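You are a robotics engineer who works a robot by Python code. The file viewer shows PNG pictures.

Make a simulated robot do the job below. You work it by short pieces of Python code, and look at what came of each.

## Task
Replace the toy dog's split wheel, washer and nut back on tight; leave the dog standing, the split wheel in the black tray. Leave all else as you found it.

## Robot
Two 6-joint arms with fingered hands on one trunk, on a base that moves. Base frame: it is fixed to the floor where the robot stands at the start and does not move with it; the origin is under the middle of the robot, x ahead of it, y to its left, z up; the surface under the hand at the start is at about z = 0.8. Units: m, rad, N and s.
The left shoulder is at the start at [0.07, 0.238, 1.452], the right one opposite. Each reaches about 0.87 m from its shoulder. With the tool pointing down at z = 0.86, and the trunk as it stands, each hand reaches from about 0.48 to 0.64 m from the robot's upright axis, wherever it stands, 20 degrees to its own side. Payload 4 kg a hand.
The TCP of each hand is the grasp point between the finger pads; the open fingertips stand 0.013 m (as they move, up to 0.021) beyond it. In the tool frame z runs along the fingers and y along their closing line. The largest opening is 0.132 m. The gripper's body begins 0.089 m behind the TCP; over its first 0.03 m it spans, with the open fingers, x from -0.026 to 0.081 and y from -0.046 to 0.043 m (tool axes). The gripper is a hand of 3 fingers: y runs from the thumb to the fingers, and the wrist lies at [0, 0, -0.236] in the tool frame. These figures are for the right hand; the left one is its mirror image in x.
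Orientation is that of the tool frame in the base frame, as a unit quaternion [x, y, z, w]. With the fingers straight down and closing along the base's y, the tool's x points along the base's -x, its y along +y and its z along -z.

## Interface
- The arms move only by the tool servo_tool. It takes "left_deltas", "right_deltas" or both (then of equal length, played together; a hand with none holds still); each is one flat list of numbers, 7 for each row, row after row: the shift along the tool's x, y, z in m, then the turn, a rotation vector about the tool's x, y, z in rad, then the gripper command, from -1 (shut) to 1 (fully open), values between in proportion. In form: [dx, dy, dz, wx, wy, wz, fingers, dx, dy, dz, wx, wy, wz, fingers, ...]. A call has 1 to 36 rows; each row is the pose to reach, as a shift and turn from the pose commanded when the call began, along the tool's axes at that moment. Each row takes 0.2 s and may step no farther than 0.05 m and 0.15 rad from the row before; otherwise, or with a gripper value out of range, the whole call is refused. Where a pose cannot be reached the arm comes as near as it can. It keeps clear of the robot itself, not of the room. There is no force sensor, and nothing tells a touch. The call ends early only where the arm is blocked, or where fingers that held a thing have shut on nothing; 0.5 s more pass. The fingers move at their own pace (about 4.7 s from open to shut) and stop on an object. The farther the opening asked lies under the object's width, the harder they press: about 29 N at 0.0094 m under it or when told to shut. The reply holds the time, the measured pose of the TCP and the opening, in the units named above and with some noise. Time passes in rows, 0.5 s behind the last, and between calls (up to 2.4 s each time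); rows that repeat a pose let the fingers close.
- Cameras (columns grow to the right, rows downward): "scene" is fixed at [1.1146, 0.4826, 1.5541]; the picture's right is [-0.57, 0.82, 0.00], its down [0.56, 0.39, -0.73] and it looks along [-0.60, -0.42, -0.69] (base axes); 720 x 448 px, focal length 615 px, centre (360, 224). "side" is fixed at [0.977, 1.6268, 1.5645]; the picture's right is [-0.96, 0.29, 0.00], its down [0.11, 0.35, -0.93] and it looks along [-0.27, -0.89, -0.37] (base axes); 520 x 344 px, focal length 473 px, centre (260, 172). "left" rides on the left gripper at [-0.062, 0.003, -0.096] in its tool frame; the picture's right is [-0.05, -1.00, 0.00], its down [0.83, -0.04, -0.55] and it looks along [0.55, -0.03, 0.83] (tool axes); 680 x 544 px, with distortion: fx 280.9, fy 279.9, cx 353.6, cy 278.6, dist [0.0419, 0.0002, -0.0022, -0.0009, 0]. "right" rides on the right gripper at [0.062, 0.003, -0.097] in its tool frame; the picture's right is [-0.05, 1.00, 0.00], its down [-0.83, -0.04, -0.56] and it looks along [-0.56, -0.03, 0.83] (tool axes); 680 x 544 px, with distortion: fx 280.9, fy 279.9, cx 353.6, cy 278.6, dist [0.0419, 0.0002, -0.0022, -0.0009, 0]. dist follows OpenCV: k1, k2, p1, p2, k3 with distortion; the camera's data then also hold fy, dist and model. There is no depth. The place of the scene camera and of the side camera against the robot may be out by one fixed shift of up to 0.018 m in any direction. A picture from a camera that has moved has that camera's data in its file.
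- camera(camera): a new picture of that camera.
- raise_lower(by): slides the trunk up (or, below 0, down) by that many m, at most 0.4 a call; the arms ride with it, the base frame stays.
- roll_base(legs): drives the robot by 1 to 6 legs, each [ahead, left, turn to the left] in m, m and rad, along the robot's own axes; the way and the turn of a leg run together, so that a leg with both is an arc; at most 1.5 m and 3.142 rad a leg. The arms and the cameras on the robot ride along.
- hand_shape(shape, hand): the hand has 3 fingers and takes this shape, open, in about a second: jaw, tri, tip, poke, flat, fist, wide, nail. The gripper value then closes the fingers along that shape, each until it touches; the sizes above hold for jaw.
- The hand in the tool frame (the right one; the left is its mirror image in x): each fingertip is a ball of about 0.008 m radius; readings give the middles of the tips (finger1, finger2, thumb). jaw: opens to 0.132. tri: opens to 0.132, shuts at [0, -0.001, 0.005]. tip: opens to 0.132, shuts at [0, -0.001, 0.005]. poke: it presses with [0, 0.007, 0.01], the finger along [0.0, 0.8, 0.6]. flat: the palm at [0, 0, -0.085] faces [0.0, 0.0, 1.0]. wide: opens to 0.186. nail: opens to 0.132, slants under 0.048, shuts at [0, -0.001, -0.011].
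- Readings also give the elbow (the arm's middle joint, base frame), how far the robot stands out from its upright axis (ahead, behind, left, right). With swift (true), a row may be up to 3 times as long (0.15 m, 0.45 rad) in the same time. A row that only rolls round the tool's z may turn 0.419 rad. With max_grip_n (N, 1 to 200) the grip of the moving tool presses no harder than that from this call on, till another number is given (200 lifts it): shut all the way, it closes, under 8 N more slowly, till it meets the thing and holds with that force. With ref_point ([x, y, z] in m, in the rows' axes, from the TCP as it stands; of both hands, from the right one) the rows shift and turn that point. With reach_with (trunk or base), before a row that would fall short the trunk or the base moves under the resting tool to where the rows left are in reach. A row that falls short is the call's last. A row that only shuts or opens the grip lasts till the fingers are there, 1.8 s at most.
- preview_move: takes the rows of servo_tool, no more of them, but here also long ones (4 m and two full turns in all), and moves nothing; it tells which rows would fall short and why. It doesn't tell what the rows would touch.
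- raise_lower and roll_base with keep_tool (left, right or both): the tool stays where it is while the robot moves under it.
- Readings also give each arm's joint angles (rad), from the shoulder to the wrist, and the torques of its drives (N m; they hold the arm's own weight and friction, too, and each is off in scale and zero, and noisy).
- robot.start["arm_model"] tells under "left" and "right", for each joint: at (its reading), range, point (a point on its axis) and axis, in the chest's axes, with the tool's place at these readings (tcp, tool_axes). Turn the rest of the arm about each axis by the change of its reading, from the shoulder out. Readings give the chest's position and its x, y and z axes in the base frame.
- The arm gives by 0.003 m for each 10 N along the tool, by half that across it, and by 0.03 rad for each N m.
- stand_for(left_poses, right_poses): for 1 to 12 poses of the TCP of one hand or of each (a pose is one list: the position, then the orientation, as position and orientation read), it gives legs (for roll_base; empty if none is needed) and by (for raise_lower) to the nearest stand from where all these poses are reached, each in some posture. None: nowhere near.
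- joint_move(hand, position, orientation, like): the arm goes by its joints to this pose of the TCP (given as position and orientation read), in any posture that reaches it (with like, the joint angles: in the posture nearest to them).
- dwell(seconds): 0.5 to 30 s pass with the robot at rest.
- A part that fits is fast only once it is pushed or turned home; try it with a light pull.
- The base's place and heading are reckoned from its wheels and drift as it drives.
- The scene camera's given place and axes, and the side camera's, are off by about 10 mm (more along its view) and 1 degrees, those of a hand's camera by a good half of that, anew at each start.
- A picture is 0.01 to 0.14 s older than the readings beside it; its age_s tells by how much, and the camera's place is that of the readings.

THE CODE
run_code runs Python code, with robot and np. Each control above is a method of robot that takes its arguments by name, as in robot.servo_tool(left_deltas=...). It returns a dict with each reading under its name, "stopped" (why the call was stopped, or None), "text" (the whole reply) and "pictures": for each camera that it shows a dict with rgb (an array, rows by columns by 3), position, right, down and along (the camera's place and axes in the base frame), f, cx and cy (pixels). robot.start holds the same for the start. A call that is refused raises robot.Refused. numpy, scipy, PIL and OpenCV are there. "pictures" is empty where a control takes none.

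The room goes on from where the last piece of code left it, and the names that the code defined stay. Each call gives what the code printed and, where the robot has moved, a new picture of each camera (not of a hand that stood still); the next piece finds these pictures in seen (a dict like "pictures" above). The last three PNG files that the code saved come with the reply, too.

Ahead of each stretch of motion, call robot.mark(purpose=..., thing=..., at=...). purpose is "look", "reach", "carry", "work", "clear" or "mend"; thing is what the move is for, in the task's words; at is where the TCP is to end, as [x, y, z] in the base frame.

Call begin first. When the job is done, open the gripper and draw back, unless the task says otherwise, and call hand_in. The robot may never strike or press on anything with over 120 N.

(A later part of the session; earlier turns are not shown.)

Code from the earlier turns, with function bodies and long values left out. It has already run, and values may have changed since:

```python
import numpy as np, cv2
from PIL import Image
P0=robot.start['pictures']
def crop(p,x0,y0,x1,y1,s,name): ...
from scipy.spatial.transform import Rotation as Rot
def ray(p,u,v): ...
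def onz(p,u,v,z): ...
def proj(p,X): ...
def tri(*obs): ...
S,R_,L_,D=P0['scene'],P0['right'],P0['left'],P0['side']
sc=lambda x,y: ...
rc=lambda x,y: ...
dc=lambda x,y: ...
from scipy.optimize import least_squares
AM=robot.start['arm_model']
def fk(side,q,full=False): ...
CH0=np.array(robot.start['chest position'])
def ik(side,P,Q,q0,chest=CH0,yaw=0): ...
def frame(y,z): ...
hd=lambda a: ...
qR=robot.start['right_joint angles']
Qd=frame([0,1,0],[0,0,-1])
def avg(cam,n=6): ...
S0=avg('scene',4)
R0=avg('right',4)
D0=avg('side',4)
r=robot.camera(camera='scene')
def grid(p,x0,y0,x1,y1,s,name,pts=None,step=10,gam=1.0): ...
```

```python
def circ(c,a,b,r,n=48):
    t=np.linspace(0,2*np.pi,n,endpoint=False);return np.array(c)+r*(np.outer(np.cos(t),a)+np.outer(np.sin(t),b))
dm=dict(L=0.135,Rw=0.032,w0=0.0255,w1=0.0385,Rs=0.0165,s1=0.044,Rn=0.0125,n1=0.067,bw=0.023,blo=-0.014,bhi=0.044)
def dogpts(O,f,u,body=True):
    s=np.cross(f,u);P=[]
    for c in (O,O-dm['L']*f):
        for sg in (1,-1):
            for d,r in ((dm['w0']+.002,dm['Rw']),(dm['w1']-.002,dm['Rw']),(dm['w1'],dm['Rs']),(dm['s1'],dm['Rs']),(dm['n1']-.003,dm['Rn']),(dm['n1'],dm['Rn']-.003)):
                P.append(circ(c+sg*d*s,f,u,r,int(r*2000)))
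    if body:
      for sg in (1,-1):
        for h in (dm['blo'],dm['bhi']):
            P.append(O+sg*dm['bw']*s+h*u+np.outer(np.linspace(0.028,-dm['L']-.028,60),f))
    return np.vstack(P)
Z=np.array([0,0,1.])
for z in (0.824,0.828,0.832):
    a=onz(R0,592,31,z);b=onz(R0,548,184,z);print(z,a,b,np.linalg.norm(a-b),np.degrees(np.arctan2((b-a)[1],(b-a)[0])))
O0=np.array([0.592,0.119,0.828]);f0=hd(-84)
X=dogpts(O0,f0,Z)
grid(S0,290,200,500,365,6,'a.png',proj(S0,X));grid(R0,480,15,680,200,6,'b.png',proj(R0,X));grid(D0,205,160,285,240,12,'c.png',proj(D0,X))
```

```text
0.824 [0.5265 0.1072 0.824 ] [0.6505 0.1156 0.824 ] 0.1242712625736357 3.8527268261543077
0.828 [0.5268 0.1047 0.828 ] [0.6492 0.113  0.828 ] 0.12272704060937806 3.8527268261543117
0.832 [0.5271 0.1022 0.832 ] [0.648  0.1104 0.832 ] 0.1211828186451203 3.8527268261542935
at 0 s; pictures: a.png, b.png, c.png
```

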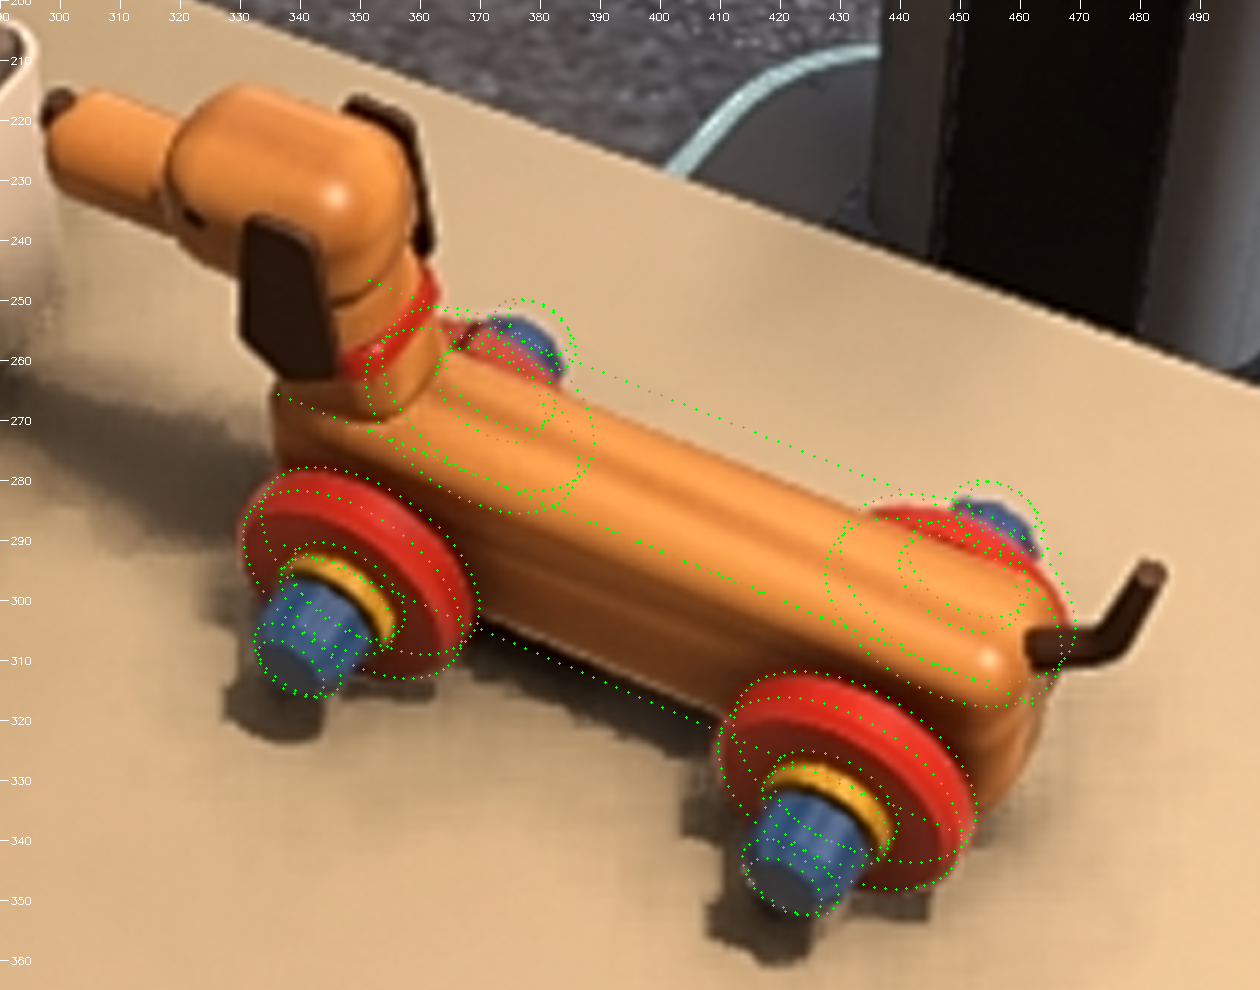

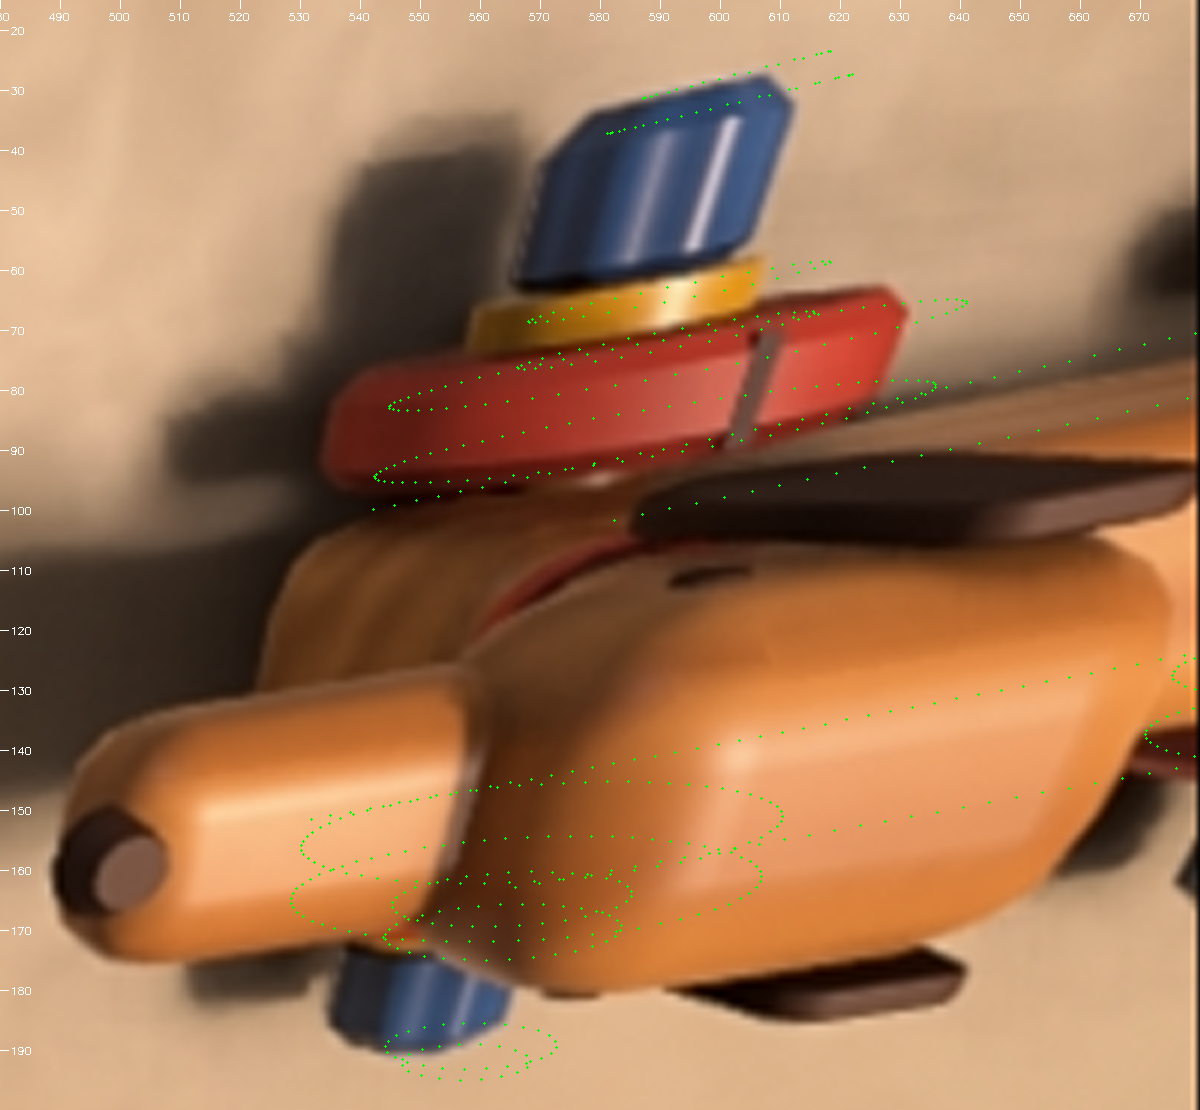

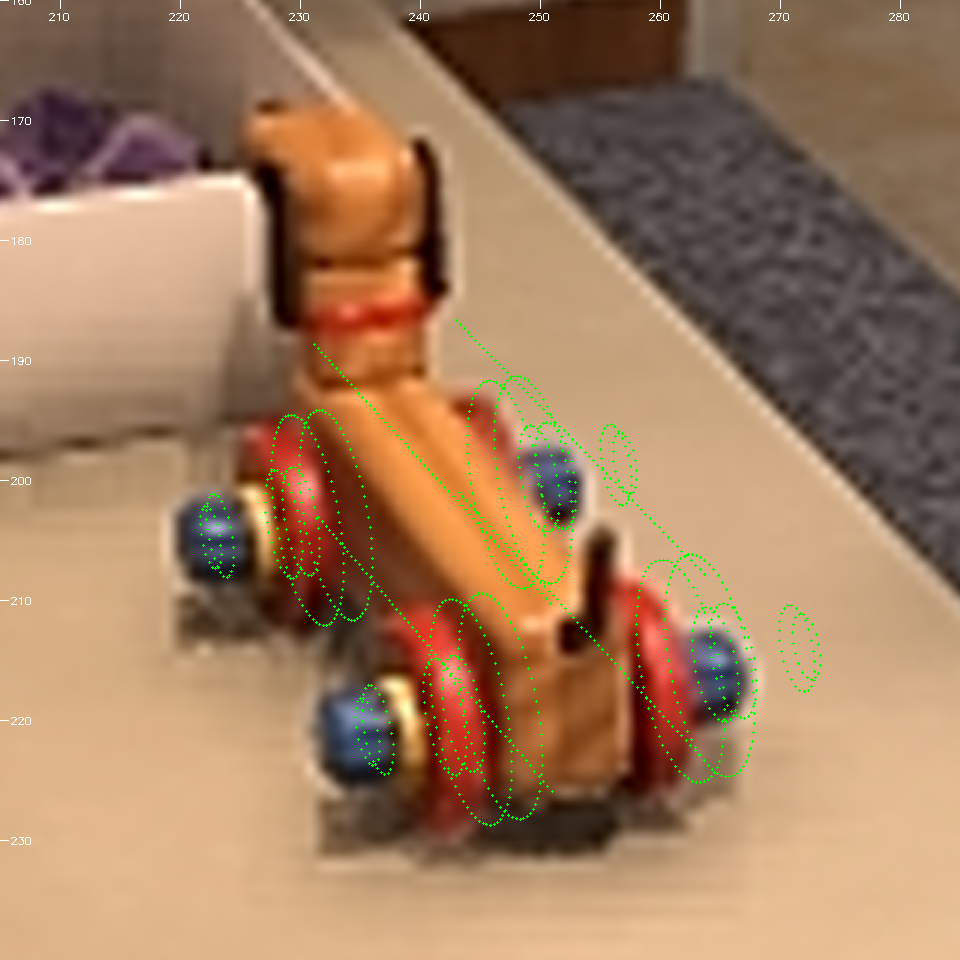

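```python
dm.update(Rw=0.031,w0=0.025,w1=0.038,Rs=0.016,s1=0.043,Rn=0.012,n1=0.063,blo=-0.016,bhi=0.040)
print(r.keys())
robot.mark(purpose='reach',thing='toy dog',at=[0.586,0.177,0.84])
last=robot.roll_base(legs=[[0.09,0.196,0.10]])
print(last['text'])
```

```text
dict_keys(['stopped', 'text', 'taken', 'pictures'])
clock: 2.3
left_position: [0.4561, 0.5075, 1.0047]
left_orientation: [-0.047, 0.999, 0.0, 0.001]
left_opening: 0.132
left_shape: jaw
left_fingertips: [[-0.0123, 0.0743, 0.0046], [0.0118, 0.0737, 0.0041], [-0.0002, -0.0754, 0.0035]]
left_joint angles: [-0.01, 0.127, 0.0, 2.021, 0.143, -2.004, 1.632]
left_joint torques: [6.36, 1.68, 0.24, 6.06, 0.02, -0.07, 0.02]
left_elbow: [0.1525, 0.4908, 1.1318]
right_position: [0.7033, 0.1676, 1.0479]
right_orientation: [-0.046, 0.999, -0.001, -0.001]
right_opening: 0.1319
right_shape: jaw
right_fingertips: [[0.0128, 0.0746, 0.0049], [-0.0117, 0.0739, 0.005], [-0.0003, -0.0751, 0.004]]
right_joint angles: [0.742, -0.281, 0.0, 1.028, -0.211, -1.784, -1.424]
right_joint torques: [17.27, -3.92, 0.08, 6.14, -0.09, -0.18, -0.18]
right_elbow: [0.3946, 0.0862, 1.2464]
trunk travel left (down, up): [-0.897, 0.043]
robot x, y, heading: [0.0822, 0.2059, 0.09]
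stands out: [0.656, 0.254, 0.348, 0.304]
chest position: [0.088, 0.209, 1.4553]
chest axes: [[0.9958, 0.092, -0.0029], [-0.092, 0.9958, -0.0009], [0.0028, 0.0012, 1.0]]
at 2 s; pictures: scene, right, left, side
```

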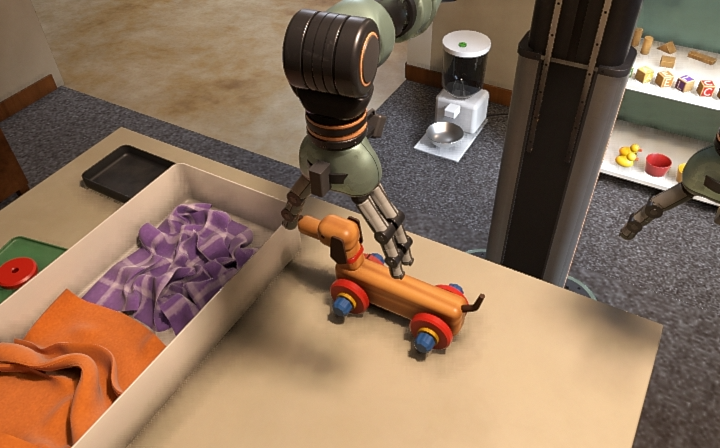

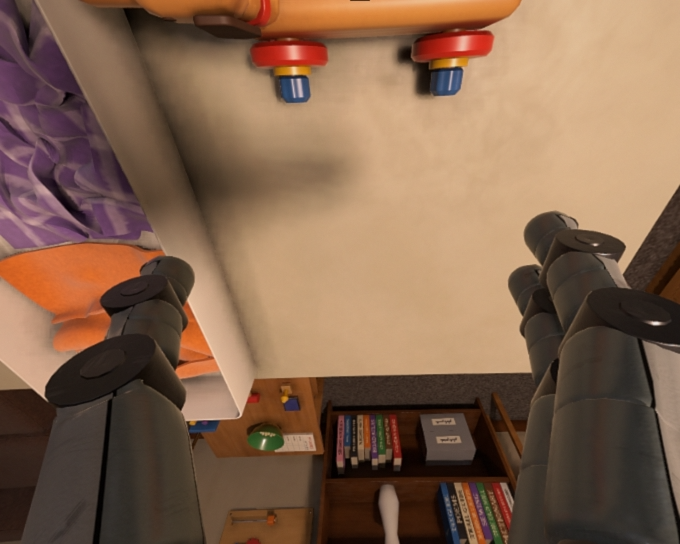

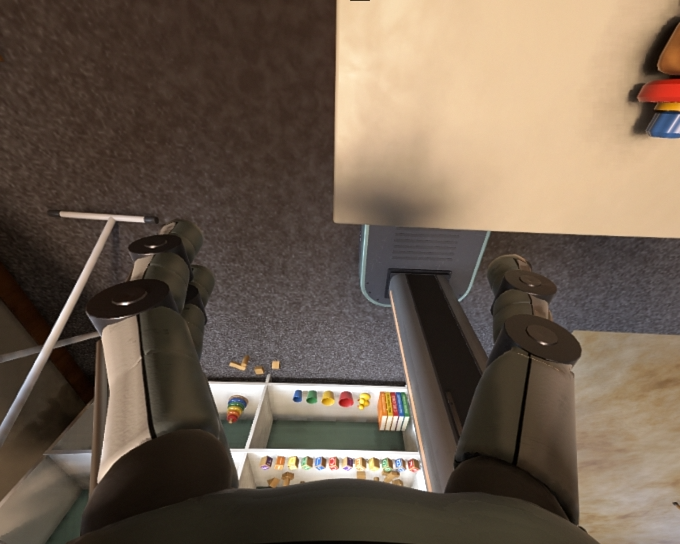

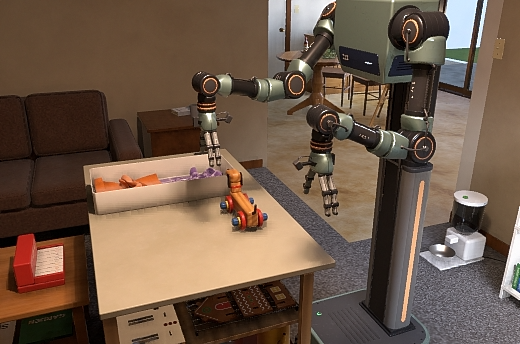

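```python
from scipy.spatial.transform import Slerp
R1=avg('right',4);L1=avg('left',4);S1=avg('scene',2)
def pose(side,r=None):
    r=r or last;return np.array(r[side+'_position'],float),Rot.from_quat(r[side+'_orientation']).as_matrix()
cmd={s:list(pose(s))+[1.0] for s in ('left','right')}
G=lambda w:float(np.clip(w/0.066-1,-1,1))
def rows(side,path):
    P0_,Q0_,_=cmd[side];out=[];prev=np.zeros(3)
    for P,Q,g in path:
        w=Rot.from_matrix(Q0_.T@Q).as_rotvec();n=np.linalg.norm(w)
        if n>1e-6:
            w2=w-2*np.pi*w/n
            if np.linalg.norm(w2-prev)<np.linalg.norm(w-prev): w=w2
        prev=w;out+=list(Q0_.T@(np.array(P)-P0_))+list(w)+[g]
    return [float(x) for x in out]
def plan(side,wps,v=0.04,w=0.13,n=None,blend=0.0,start=None):
    """poses along way points (P,Q,g), eased at both ends, corners rounded"""
    W=[tuple(start or cmd[side])]
    for P,Q,g in wps: W.append((W[-1][0] if P is None else np.array(P,float),W[-1][1] if Q is None else Q,W[-1][2] if g is None else g))
    d=[max(np.linalg.norm(b[0]-a[0])/v,Rot.from_matrix(a[1].T@b[1]).magnitude()/w,1e-3) for a,b in zip(W,W[1:])]
    s=np.r_[0,np.cumsum(d)];N=n or int(np.ceil(s[-1]+1.0))
    sp=np.ones(N)
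    if N>2: sp[0]=sp[-1]=0.5
    t=np.cumsum(sp)/sp.sum()*s[-1];t[-1]=s[-1]
    sl=Slerp(s,Rot.from_matrix([x[1] for x in W]));Ps=np.array([x[0] for x in W]);gs=[x[2] for x in W]
    out=[]
    for ti in t:
        h=min(blend,ti,s[-1]-ti);tt=np.clip(ti+np.linspace(-h,h,9),0,s[-1])
        P=np.array([np.interp(tt,s,Ps[:,k]).mean() for k in range(3)]);Q=sl(tt).mean().as_matrix()
        out.append((P,Q,float(np.interp(ti,s,gs))))
    return out
def show(r=None,sides=('left','right')):
    r=r or last
    print('t',r['clock'],'stopped',r['stopped'],'chest',r['chest position'])
    for s in sides:
        P,Q=pose(s,r);print(s,P,'err mm',((P-cmd[s][0])*1e3).round(1),'rot',Rot.from_matrix(Q@cmd[s][1].T).as_rotvec().round(3),'open',r[s+'_opening'],'\n  tips',r[s+'_fingertips'],'\n  q',r[s+'_joint angles'],'tau',r[s+'_joint torques'])
def run(left=None,right=None,quiet=False,**kw):
    global last
    paths={k:p for k,p in (('left',left),('right',right)) if p};N=len(list(paths.values())[0])
    for i in range(0,N,36):
        last=robot.servo_tool(**{k+'_deltas':rows(k,p[i:i+36]) for k,p in paths.items()},**kw)
        for k,p in paths.items(): cmd[k]=list(p[i:i+36][-1])
        if last['stopped']:
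            print('STOPPED',last['text']);return False
    if not quiet: show()
    return True
def prev(side,path):
    print(robot.preview_move(**{side+'_deltas':rows(side,path)})['text'])
def ikpath(side,path,every=3):
    q=last[side+'_joint angles'];ch=np.array(last['chest position']);yaw=np.arctan2(last['chest axes'][0][1],last['chest axes'][0][0])
    for i,(P,Q,g) in enumerate(path):
        q,e,pts=ik(side,P,Q,q,ch,yaw)
        if i%every==0 or i==len(path)-1 or e>1e-3: print(i,P,q.round(2),round(e,4))
def Qgr(f,th=30):
    t=np.radians(th);return frame(-np.cross(f,Z),-Z*np.cos(t)+f*np.sin(t))
print(onz(R1,296,99,0.828),onz(R1,445,93,0.828))
Qg=Qgr(f0);Pg=np.array([0.585,0.174,0.84])
Qr=frame(hd(95),-Z)
pl=plan('left',[(Pg-0.095*Qg[:,2],Qg,G(0.09))]);pr=plan('right',[([0.63,0.03,1.02],Qr,1.0)],n=len(pl))
ikpath('left',pl);ikpath('right',pr);prev('left',pl);prev('right',pr)
```

```text
[0.6526 0.1108 0.828 ] [0.6427 0.2492 0.828 ]
0 [0.4609 0.4965 1.0015] [-0.01  0.09  0.    2.01  0.11 -1.99  1.56] 0.0
3 [0.4895 0.4304 0.9825] [-0.01 -0.1   0.    1.94  0.03 -1.84  1.17] 0.0
6 [0.5181 0.3644 0.9635] [ 0.02 -0.22  0.    1.81  0.04 -1.71  0.81] 0.0
9 [0.5467 0.2983 0.9445] [ 0.1  -0.3   0.    1.6   0.09 -1.6   0.47] 0.0
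12 [0.5753 0.2322 0.9254] [ 0.25 -0.34  0.    1.29  0.18 -1.49  0.14] 0.0
13 [0.58   0.2212 0.9223] [ 0.28 -0.34  0.    1.22  0.2  -1.47  0.09] 0.0
0 [0.7005 0.1623 1.0468] [ 0.73 -0.27  0.    1.04 -0.21 -1.79 -1.43] 0.0
3 [0.6836 0.1306 1.0404] [ 0.64 -0.23  0.    1.2  -0.19 -1.85 -1.48] 0.0
6 [0.6666 0.0988 1.0339] [ 0.55 -0.18  0.    1.33 -0.16 -1.89 -1.52] 0.0
9 [0.6497 0.067  1.0275] [ 0.48 -0.12  0.    1.44 -0.11 -1.92 -1.55] 0.0
12 [0.6328 0.0353 1.0211] [ 0.41 -0.04  0.    1.53 -0.04 -1.94 -1.56] 0.0
13 [0.63 0.03 1.02] [ 0.4  -0.03  0.    1.55 -0.03 -1.95 -1.57] 0.0
left hand would fall short: row 6, 7, 8, 9, 10, 11, 12, 13, 14 (row 6: the arm would meet the robot's body; short by 0.009 m and 0.052 rad; no clear posture reaches the last pose from here; it does with the base 0.0 m ahead and -0.1 to the left; it does with the tool turned by [-0.524, -0.052, 0.0] rad about the base axes; with reach_with the robot looks for a place from which the rows are in reach)
left fingertips at the last pose, as now bent (base frame): [[0.653, 0.214, 0.925], [0.651, 0.235, 0.913], [0.504, 0.21, 0.92]]
every row is in reach
right fingertips at the last pose, as now bent (base frame): [[0.61, 0.102, 1.015], [0.634, 0.104, 1.015], [0.635, -0.046, 1.016]]
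at 2 s; pictures: scene, side
```

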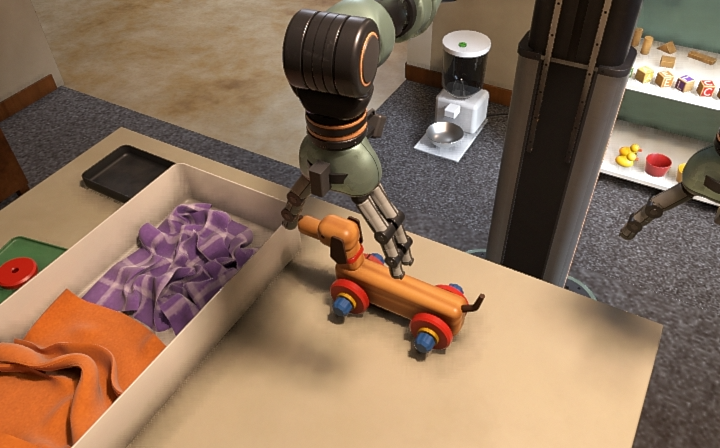

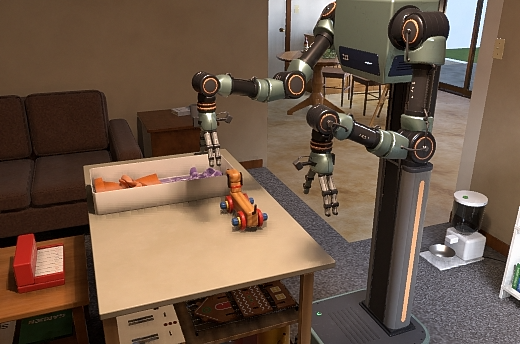

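```python
import time
def chestT(r=None):
    r=r or last;return np.array(r['chest position']),np.array(r['chest axes']).T
def fkw(side,q):
    c,Rc=chestT();P,Q=fk(side,q);return Rc@P+c,Rot.from_matrix(Rc@Q).as_matrix()
def pv(side,P,Q):
    return robot.preview_move(**{side+'_deltas':rows(side,[(P,Q,cmd[side][2])])})
t0=time.time()
r=pv('left',*fkw('left',[0.3,-0.2,0,1.0,0.2,-1.3,0.1]));print(r.keys(),r['text'],time.time()-t0)
for q1 in (0.0,0.15,0.3,0.45,0.6,0.75):
    lo,hi=-0.40,0.05
    for k in range(6):
        m=(lo+hi)/2
        ok=pv('left',*fkw('left',[q1,m,0,max(0.35,1.1-q1),0.2,-1.2,0.5]))['text'].startswith('every')
        if ok: hi=m
        else: lo=m
    print(q1,round(hi,3),round(time.time()-t0,1))
```

```text
dict_keys(['stopped', 'text', 'left hand would fall short', 'left fingertips at the last pose, as now bent (base frame)', 'pictures']) left hand would fall short: row 1 (row 1: the arm would meet the robot's body; short by 0.072 m and 0.384 rad; no clear posture reaches the last pose from here; it does with the base 0.0 m ahead and -0.1 to the left; it does with the tool turned by [-0.157, -0.209, 0.07] rad about the base axes; with reach_with the robot looks for a place from which the rows are in reach)
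left fingertips at the last pose, as now bent (base frame): [[0.635, 0.297, 0.829], [0.631, 0.319, 0.82], [0.486, 0.282, 0.833]] 0.5110585689544678
0.0 -0.175 3.2
0.15 -0.168 4.6
0.3 -0.161 6.3
0.45 -0.175 8.2
0.6 -0.189 10.0
0.75 -0.203 11.5
at 2 s; pictures: scene, side
```

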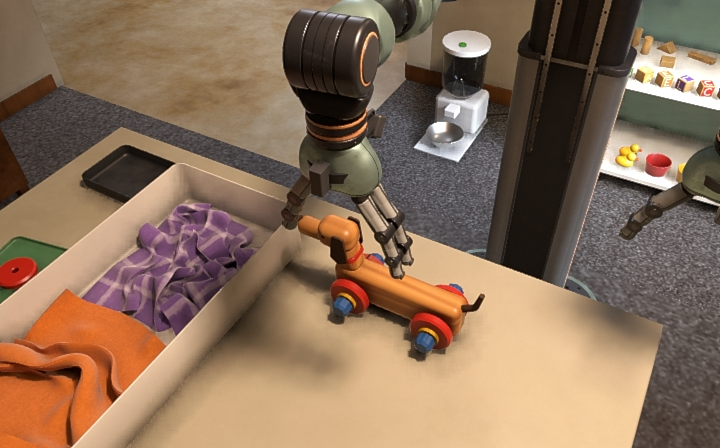

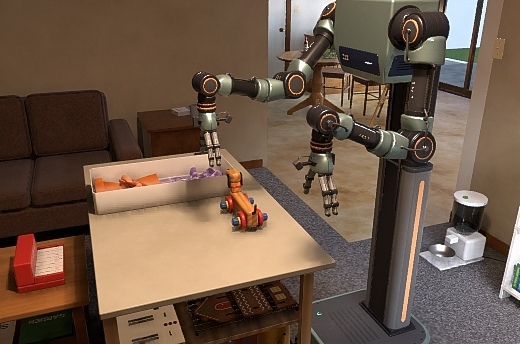

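```python
t0=time.time()
for side,sg in (('right',-1),('left',1)):
  for q1 in ((0.0,0.3,0.5,0.75,0.9,1.05,1.2) if side=='right' else (-0.3,-0.15,0.9,1.05,1.2)):
    lo,hi=-0.40,0.05
    for k in range(6):
        m=(lo+hi)/2
        tx=pv(side,*fkw(side,[q1,m,0,max(0.45,1.3-q1),sg*0.2,-1.4,sg*1.2]))['text']
        if tx.startswith('every'): hi=m
        else: lo=m;why=tx[:110]
    print(side,q1,round(hi,3),why)
```

```text
right 0.0 0.05 right hand would fall short: row 1 (row 1: the arm would meet the robot's body; short by 0.371 m and 0.367 rad
right 0.3 -0.098 right hand would fall short: row 1 (row 1: the arm would meet the robot's body; short by 0.228 m and 0.244 rad
right 0.5 -0.189 right hand would fall short: row 1 (row 1: the arm would meet the robot's body; short by 0.154 m and 0.157 rad
right 0.75 -0.266 right hand would fall short: row 1 (row 1: the arm would meet the robot's body; short by 0.089 m and 0.087 rad
right 0.9 -0.309 right hand would fall short: row 1 (row 1: the arm would meet the robot's body; short by 0.061 m and 0.052 rad
right 1.05 -0.344 right hand would fall short: row 1 (row 1: the arm would meet the robot's body; short by 0.051 m and 0.07 rad;
right 1.2 -0.365 right hand would fall short: row 1 (row 1: the arm would meet the robot's body; short by 0.105 m and 0.175 rad
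left -0.3 -0.182 left hand would fall short: row 1 (row 1: the arm would meet the robot's body; short by 0.014 m and 0.017 rad;
left -0.15 -0.182 left hand would fall short: row 1 (row 1: the arm would meet the robot's body; short by 0.01 m and 0.017 rad; 
left 0.9 -0.231 left hand would fall short: row 1 (row 1: the arm would meet the robot's body; short by 0.152 m and 0.279 rad;
left 1.05 -0.252 left hand would fall short: row 1 (row 1: the arm would meet the robot's body; short by 0.205 m and 0.349 rad;
left 1.2 -0.175 left hand would fall short: row 1 (row 1: joint 5 at its end (1 is at the shoulder); short by 0.373 m and 0.55
at 2 s; pictures: scene, side
```

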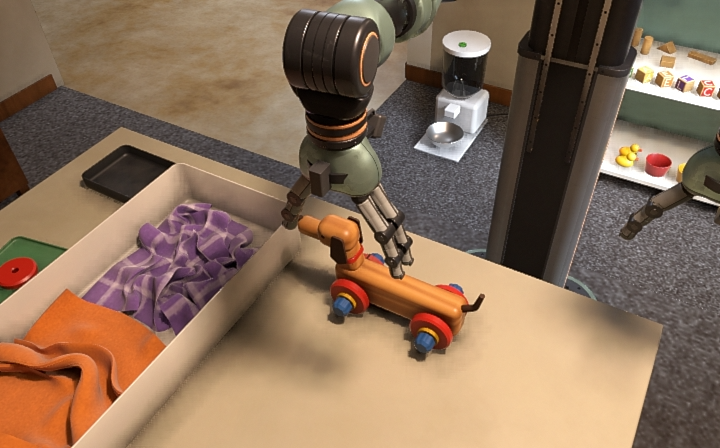

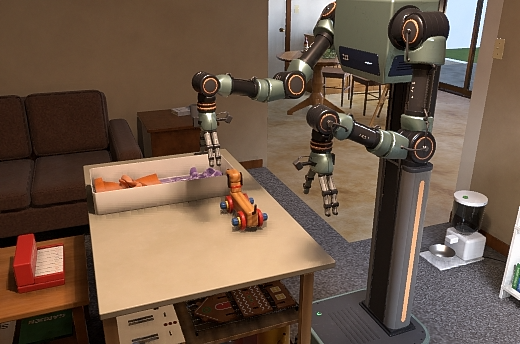

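```python
def reinit():
    for s in ('left','right'): cmd[s][:2]=pose(s)
robot.mark(purpose='reach',thing='toy dog',at=[0.585,0.174,0.84])
last=robot.roll_base(legs=[[0.0,-0.125,0.0]]);reinit();show();print(last['robot x, y, heading'])
pl=plan('left',[(Pg-0.095*Qg[:,2],Qg,G(0.09))])
ikpath('left',pl);prev('left',pl+[(Pg,Qg,0),(Pg+[0,0,0.06],Qg,0)])
```

```text
t 4.2 stopped None chest [0.0975, 0.0788, 1.4544]
left [0.4672 0.3768 1.0059] err mm [0. 0. 0.] rot [0. 0. 0.] open 0.132 
  tips [[-0.0123, 0.0743, 0.0046], [0.0118, 0.0737, 0.0041], [-0.0002, -0.0754, 0.0035]] 
  q [-0.01, 0.126, 0.0, 2.021, 0.141, -2.004, 1.632] tau [6.8, 1.9, 0.21, 5.63, 0.0, 0.03, 0.0]
right [0.7134 0.0366 1.0484] err mm [0. 0. 0.] rot [0. 0. 0.] open 0.1319 
  tips [[0.0128, 0.0746, 0.0049], [-0.0117, 0.0739, 0.005], [-0.0003, -0.0751, 0.004]] 
  q [0.742, -0.279, 0.0, 1.028, -0.209, -1.784, -1.424] tau [17.69, -4.07, 0.16, 6.11, 0.02, -0.1, -0.12]
[0.0904, 0.0809, 0.091]
0 [0.4715 0.3708 1.0027] [-0.    0.12  0.    2.01  0.15 -1.99  1.58] 0.0
3 [0.4976 0.3349 0.9834] [-0.01  0.06  0.    1.94  0.2  -1.85  1.23] 0.0
6 [0.5236 0.299  0.9641] [ 0.03  0.02  0.    1.82  0.29 -1.73  0.87] 0.0
9 [0.5497 0.2631 0.9448] [ 0.1  -0.01  0.    1.65  0.38 -1.65  0.5 ] 0.0
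12 [0.5757 0.2272 0.9255] [ 0.22 -0.04  0.    1.4   0.47 -1.59  0.1 ] 0.0
13 [0.58   0.2212 0.9223] [ 0.25 -0.05  0.    1.35  0.48 -1.58  0.04] 0.0
every row is in reach
left fingertips at the last pose, as now bent (base frame): [[0.66, 0.169, 0.901], [0.658, 0.189, 0.889], [0.51, 0.164, 0.896]]
at 4 s; pictures: scene, right, left, side
```

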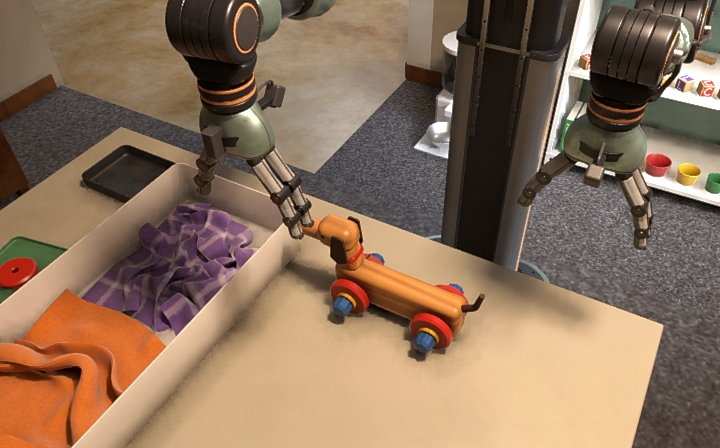

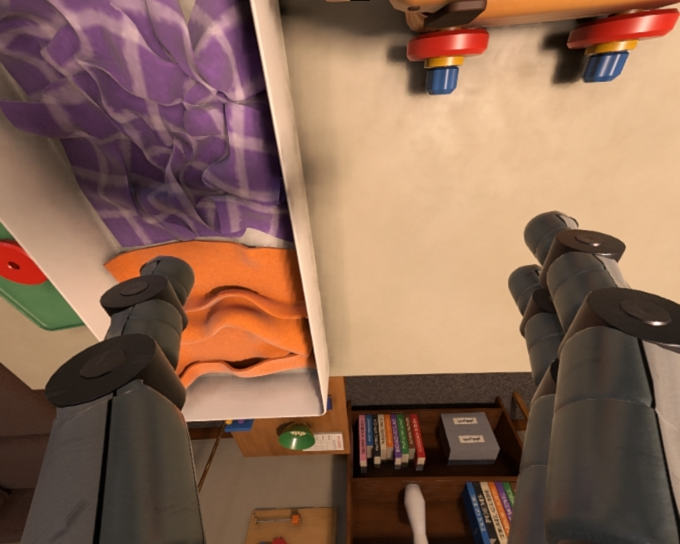

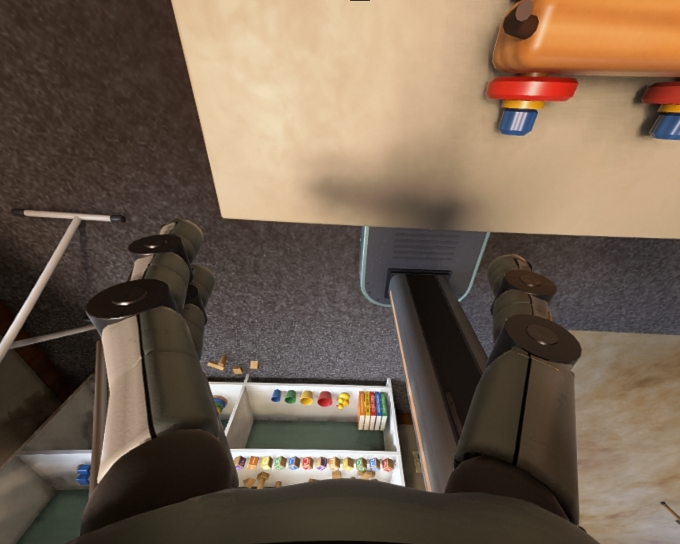

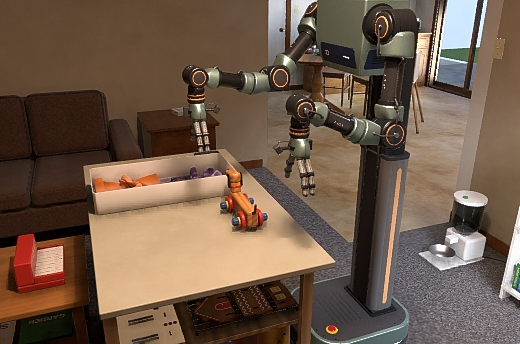

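```python
R2=avg('right',4);L2=avg('left',4);standG=last['robot x, y, heading']
print(tri((R1,296,99),(R2,441,91)),tri((R1,445,93),(R2,600,78)))
pl=plan('left',[([0.545,0.275,0.975],Slerp([0,1],Rot.from_matrix([cmd['left'][1],Qg]))(0.7).as_matrix(),G(0.10)),(Pg-0.085*Qg[:,2],Qg,G(0.09))],blend=2)
robot.mark(purpose='reach',thing='toy dog',at=list(Pg))
run(left=pl)
L3=avg('left',4)
X=dogpts(np.array([0.59,0.108,0.828]),hd(-85.5),Z)
grid(L3,0,0,680,544,2,'a.png',proj(L3,X),step=20);grid(L2,440,0,680,160,5,'b.png',proj(L2,X));grid(R2,380,0,680,120,4,'c.png',proj(R2,X))
```

```text
(array([0.6521, 0.1128, 0.8393]), [0.0001, 0.0001]) (array([0.6423, 0.2458, 0.8408]), [0.0004, 0.0004])
t 8.2 stopped None chest [0.0985, 0.0798, 1.4543]
left [0.5829 0.2151 0.9123] err mm [ 2.3 -1.2 -1.3] rot [ 0.006 -0.001 -0.002] open 0.0911 
  tips [[-0.012, 0.0532, 0.0053], [0.0117, 0.0517, 0.005], [-0.0003, -0.054, 0.0036]] 
  q [0.246, -0.066, 0.0, 1.316, 0.454, -1.543, 0.021] tau [11.36, -1.9, 0.21, 5.89, 0.43, 0.08, -0.05]
right [0.7137 0.0367 1.0484] err mm [0.3 0.1 0. ] rot [0. 0. 0.] open 0.1319 
  tips [[0.0128, 0.0746, 0.0049], [-0.0117, 0.0739, 0.005], [-0.0003, -0.0751, 0.004]] 
  q [0.74, -0.281, 0.0, 1.031, -0.211, -1.785, -1.424] tau [17.6, -3.05, 0.01, 6.32, -0.05, -0.16, -0.14]
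at 8 s; pictures: scene, left, side, a.png, b.png, c.png
```

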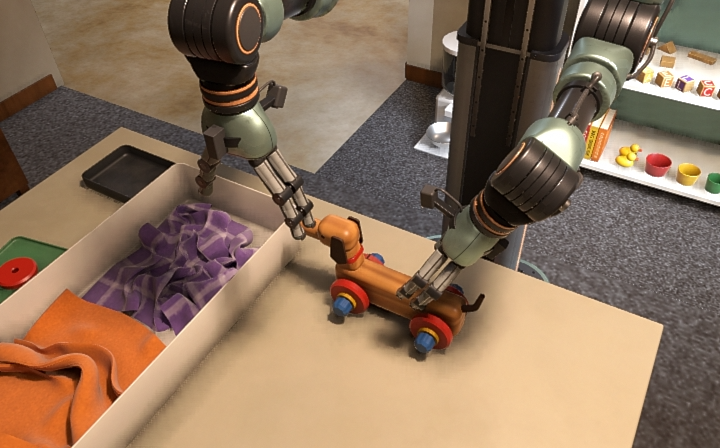

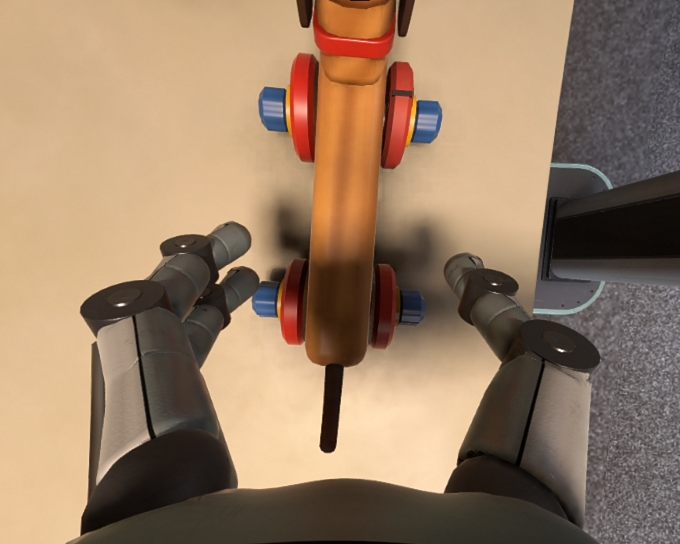

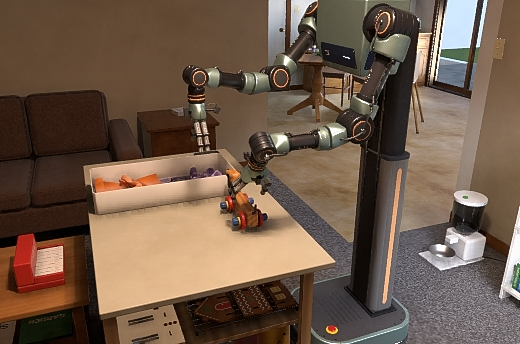

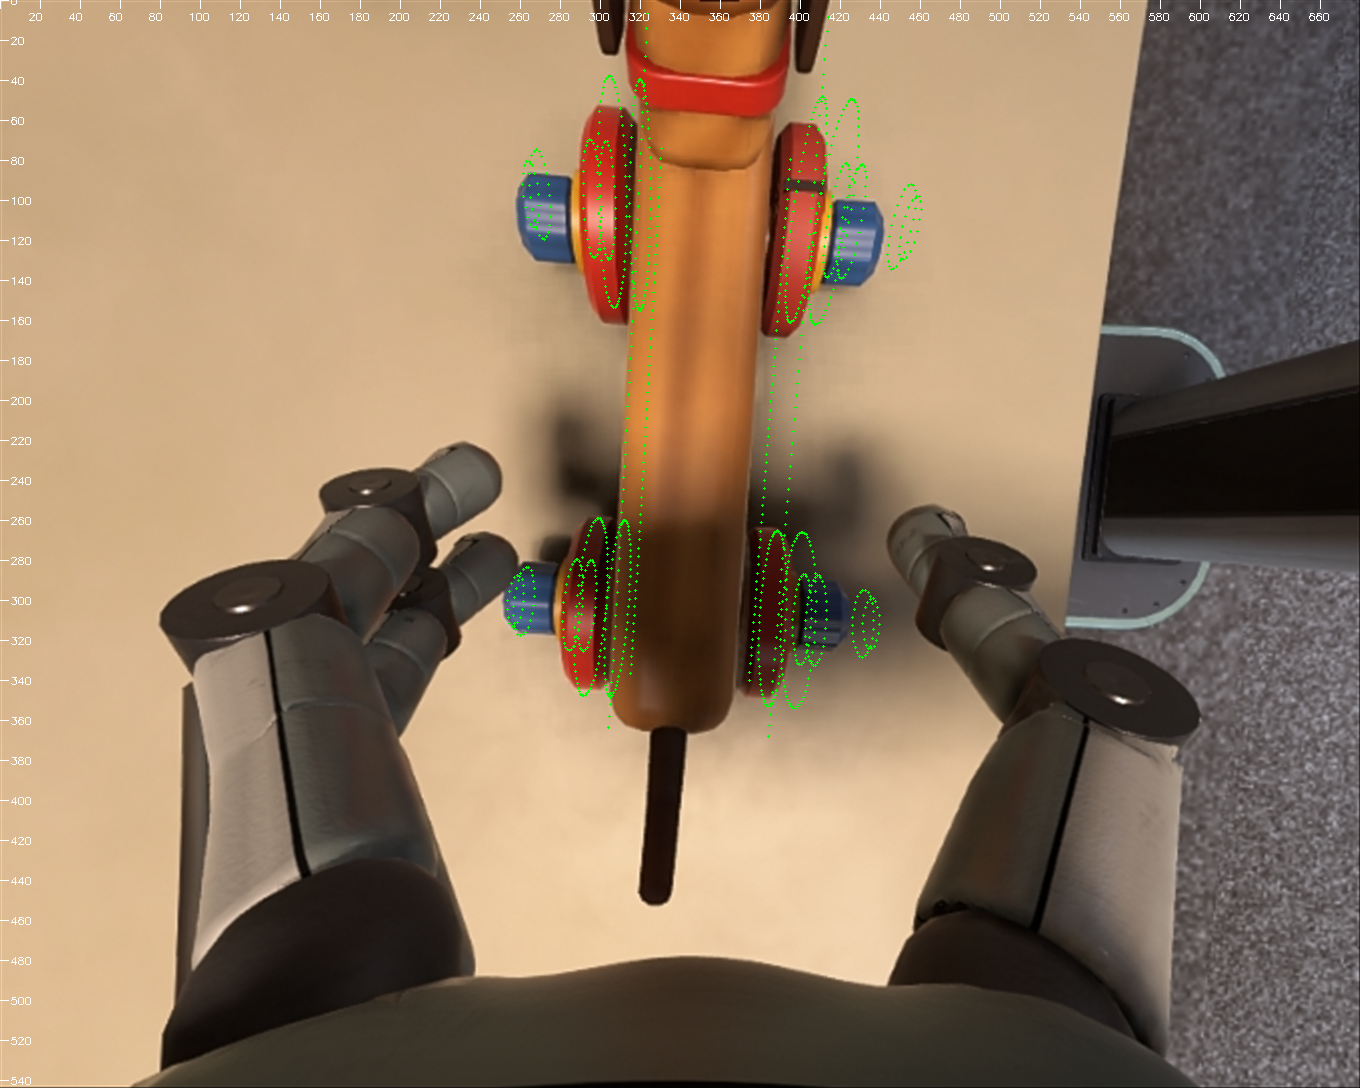

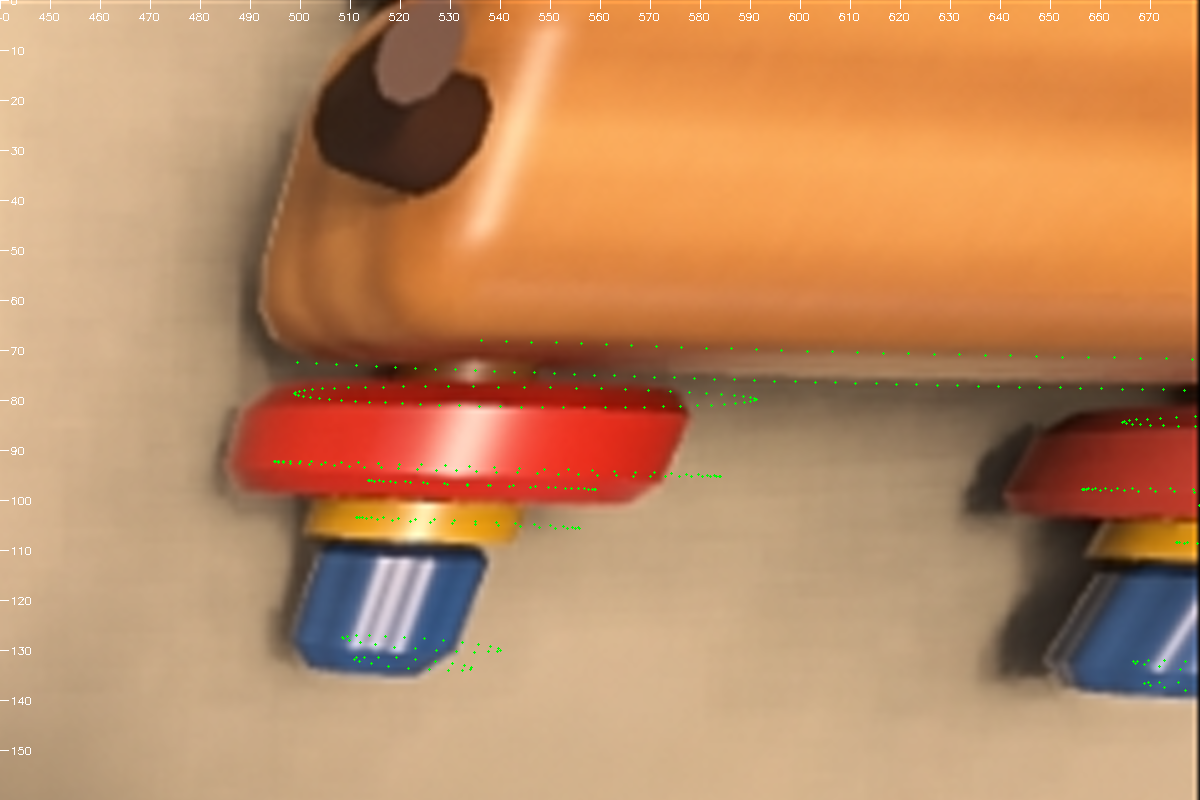

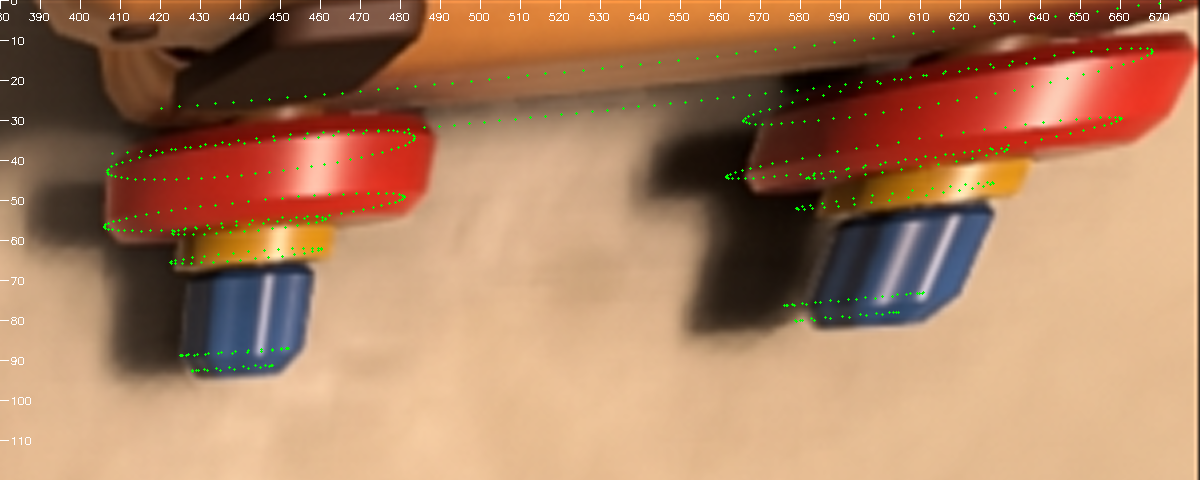

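```python
# nominal camera mounts in the tool frames
MNT={}
for s in ('left','right'):
    P,Q=pose(s,robot.start);p=P0[s];C=np.stack([p['right'],p['down'],p['along']],1)
    MNT[s]=(Q.T@(p['position']-P),Rot.from_matrix(Q.T@C).as_matrix());print(s,MNT[s][0],MNT[s][1].T)
def withpose(p,c,C):
    q=dict(p);q['position']=c;q['right'],q['down'],q['along']=C.T;return q
def intool(p,s): return withpose(p,*MNT[s])
def ballpts(p,c,r=0.008):
    d=c-p['position'];d=d/np.linalg.norm(d);a=np.cross(d,[0.3,0.5,0.1]);a/=np.linalg.norm(a);return circ(c,a,np.cross(d,a),r,40)
def tipsov(p,tips): return np.vstack([proj(p,ballpts(p,np.array(t))) for t in tips])
tL2=robot.start['left_fingertips'];tL3=last['left_fingertips'];tR2=last['right_fingertips']
def two(p,pts,b1,b2,s,name,gam=0.7):
    grid(p,*b1,s,'t1.png',pts,gam=gam);grid(p,*b2,s,'t2.png',pts,gam=gam)
    Image.fromarray(np.hstack([np.array(Image.open('t1.png')),np.array(Image.open('t2.png'))])).save(name)
    import os;os.remove('t1.png');os.remove('t2.png')
two(L3,tipsov(intool(L3,'left'),tL3),(190,205,280,315),(425,205,515,315),7,'a.png')
two(L2,tipsov(intool(L2,'left'),tL2),(145,205,235,315),(465,205,555,315),7,'b.png')
two(R1,tipsov(intool(R1,'right'),tR2),(125,200,215,310),(495,200,585,310),7,'c.png')
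```

```text
left [-0.062   0.0037 -0.0953] [[-0.0528 -0.9986  0.002 ]
 [ 0.8306 -0.045  -0.555 ]
 [ 0.5543 -0.0276  0.8319]]
right [ 0.0629  0.0028 -0.0966] [[-0.054   0.9985  0.0022]
 [-0.8303 -0.0437 -0.5557]
 [-0.5548 -0.0319  0.8314]]
at 8 s; pictures: a.png, b.png, c.png
```

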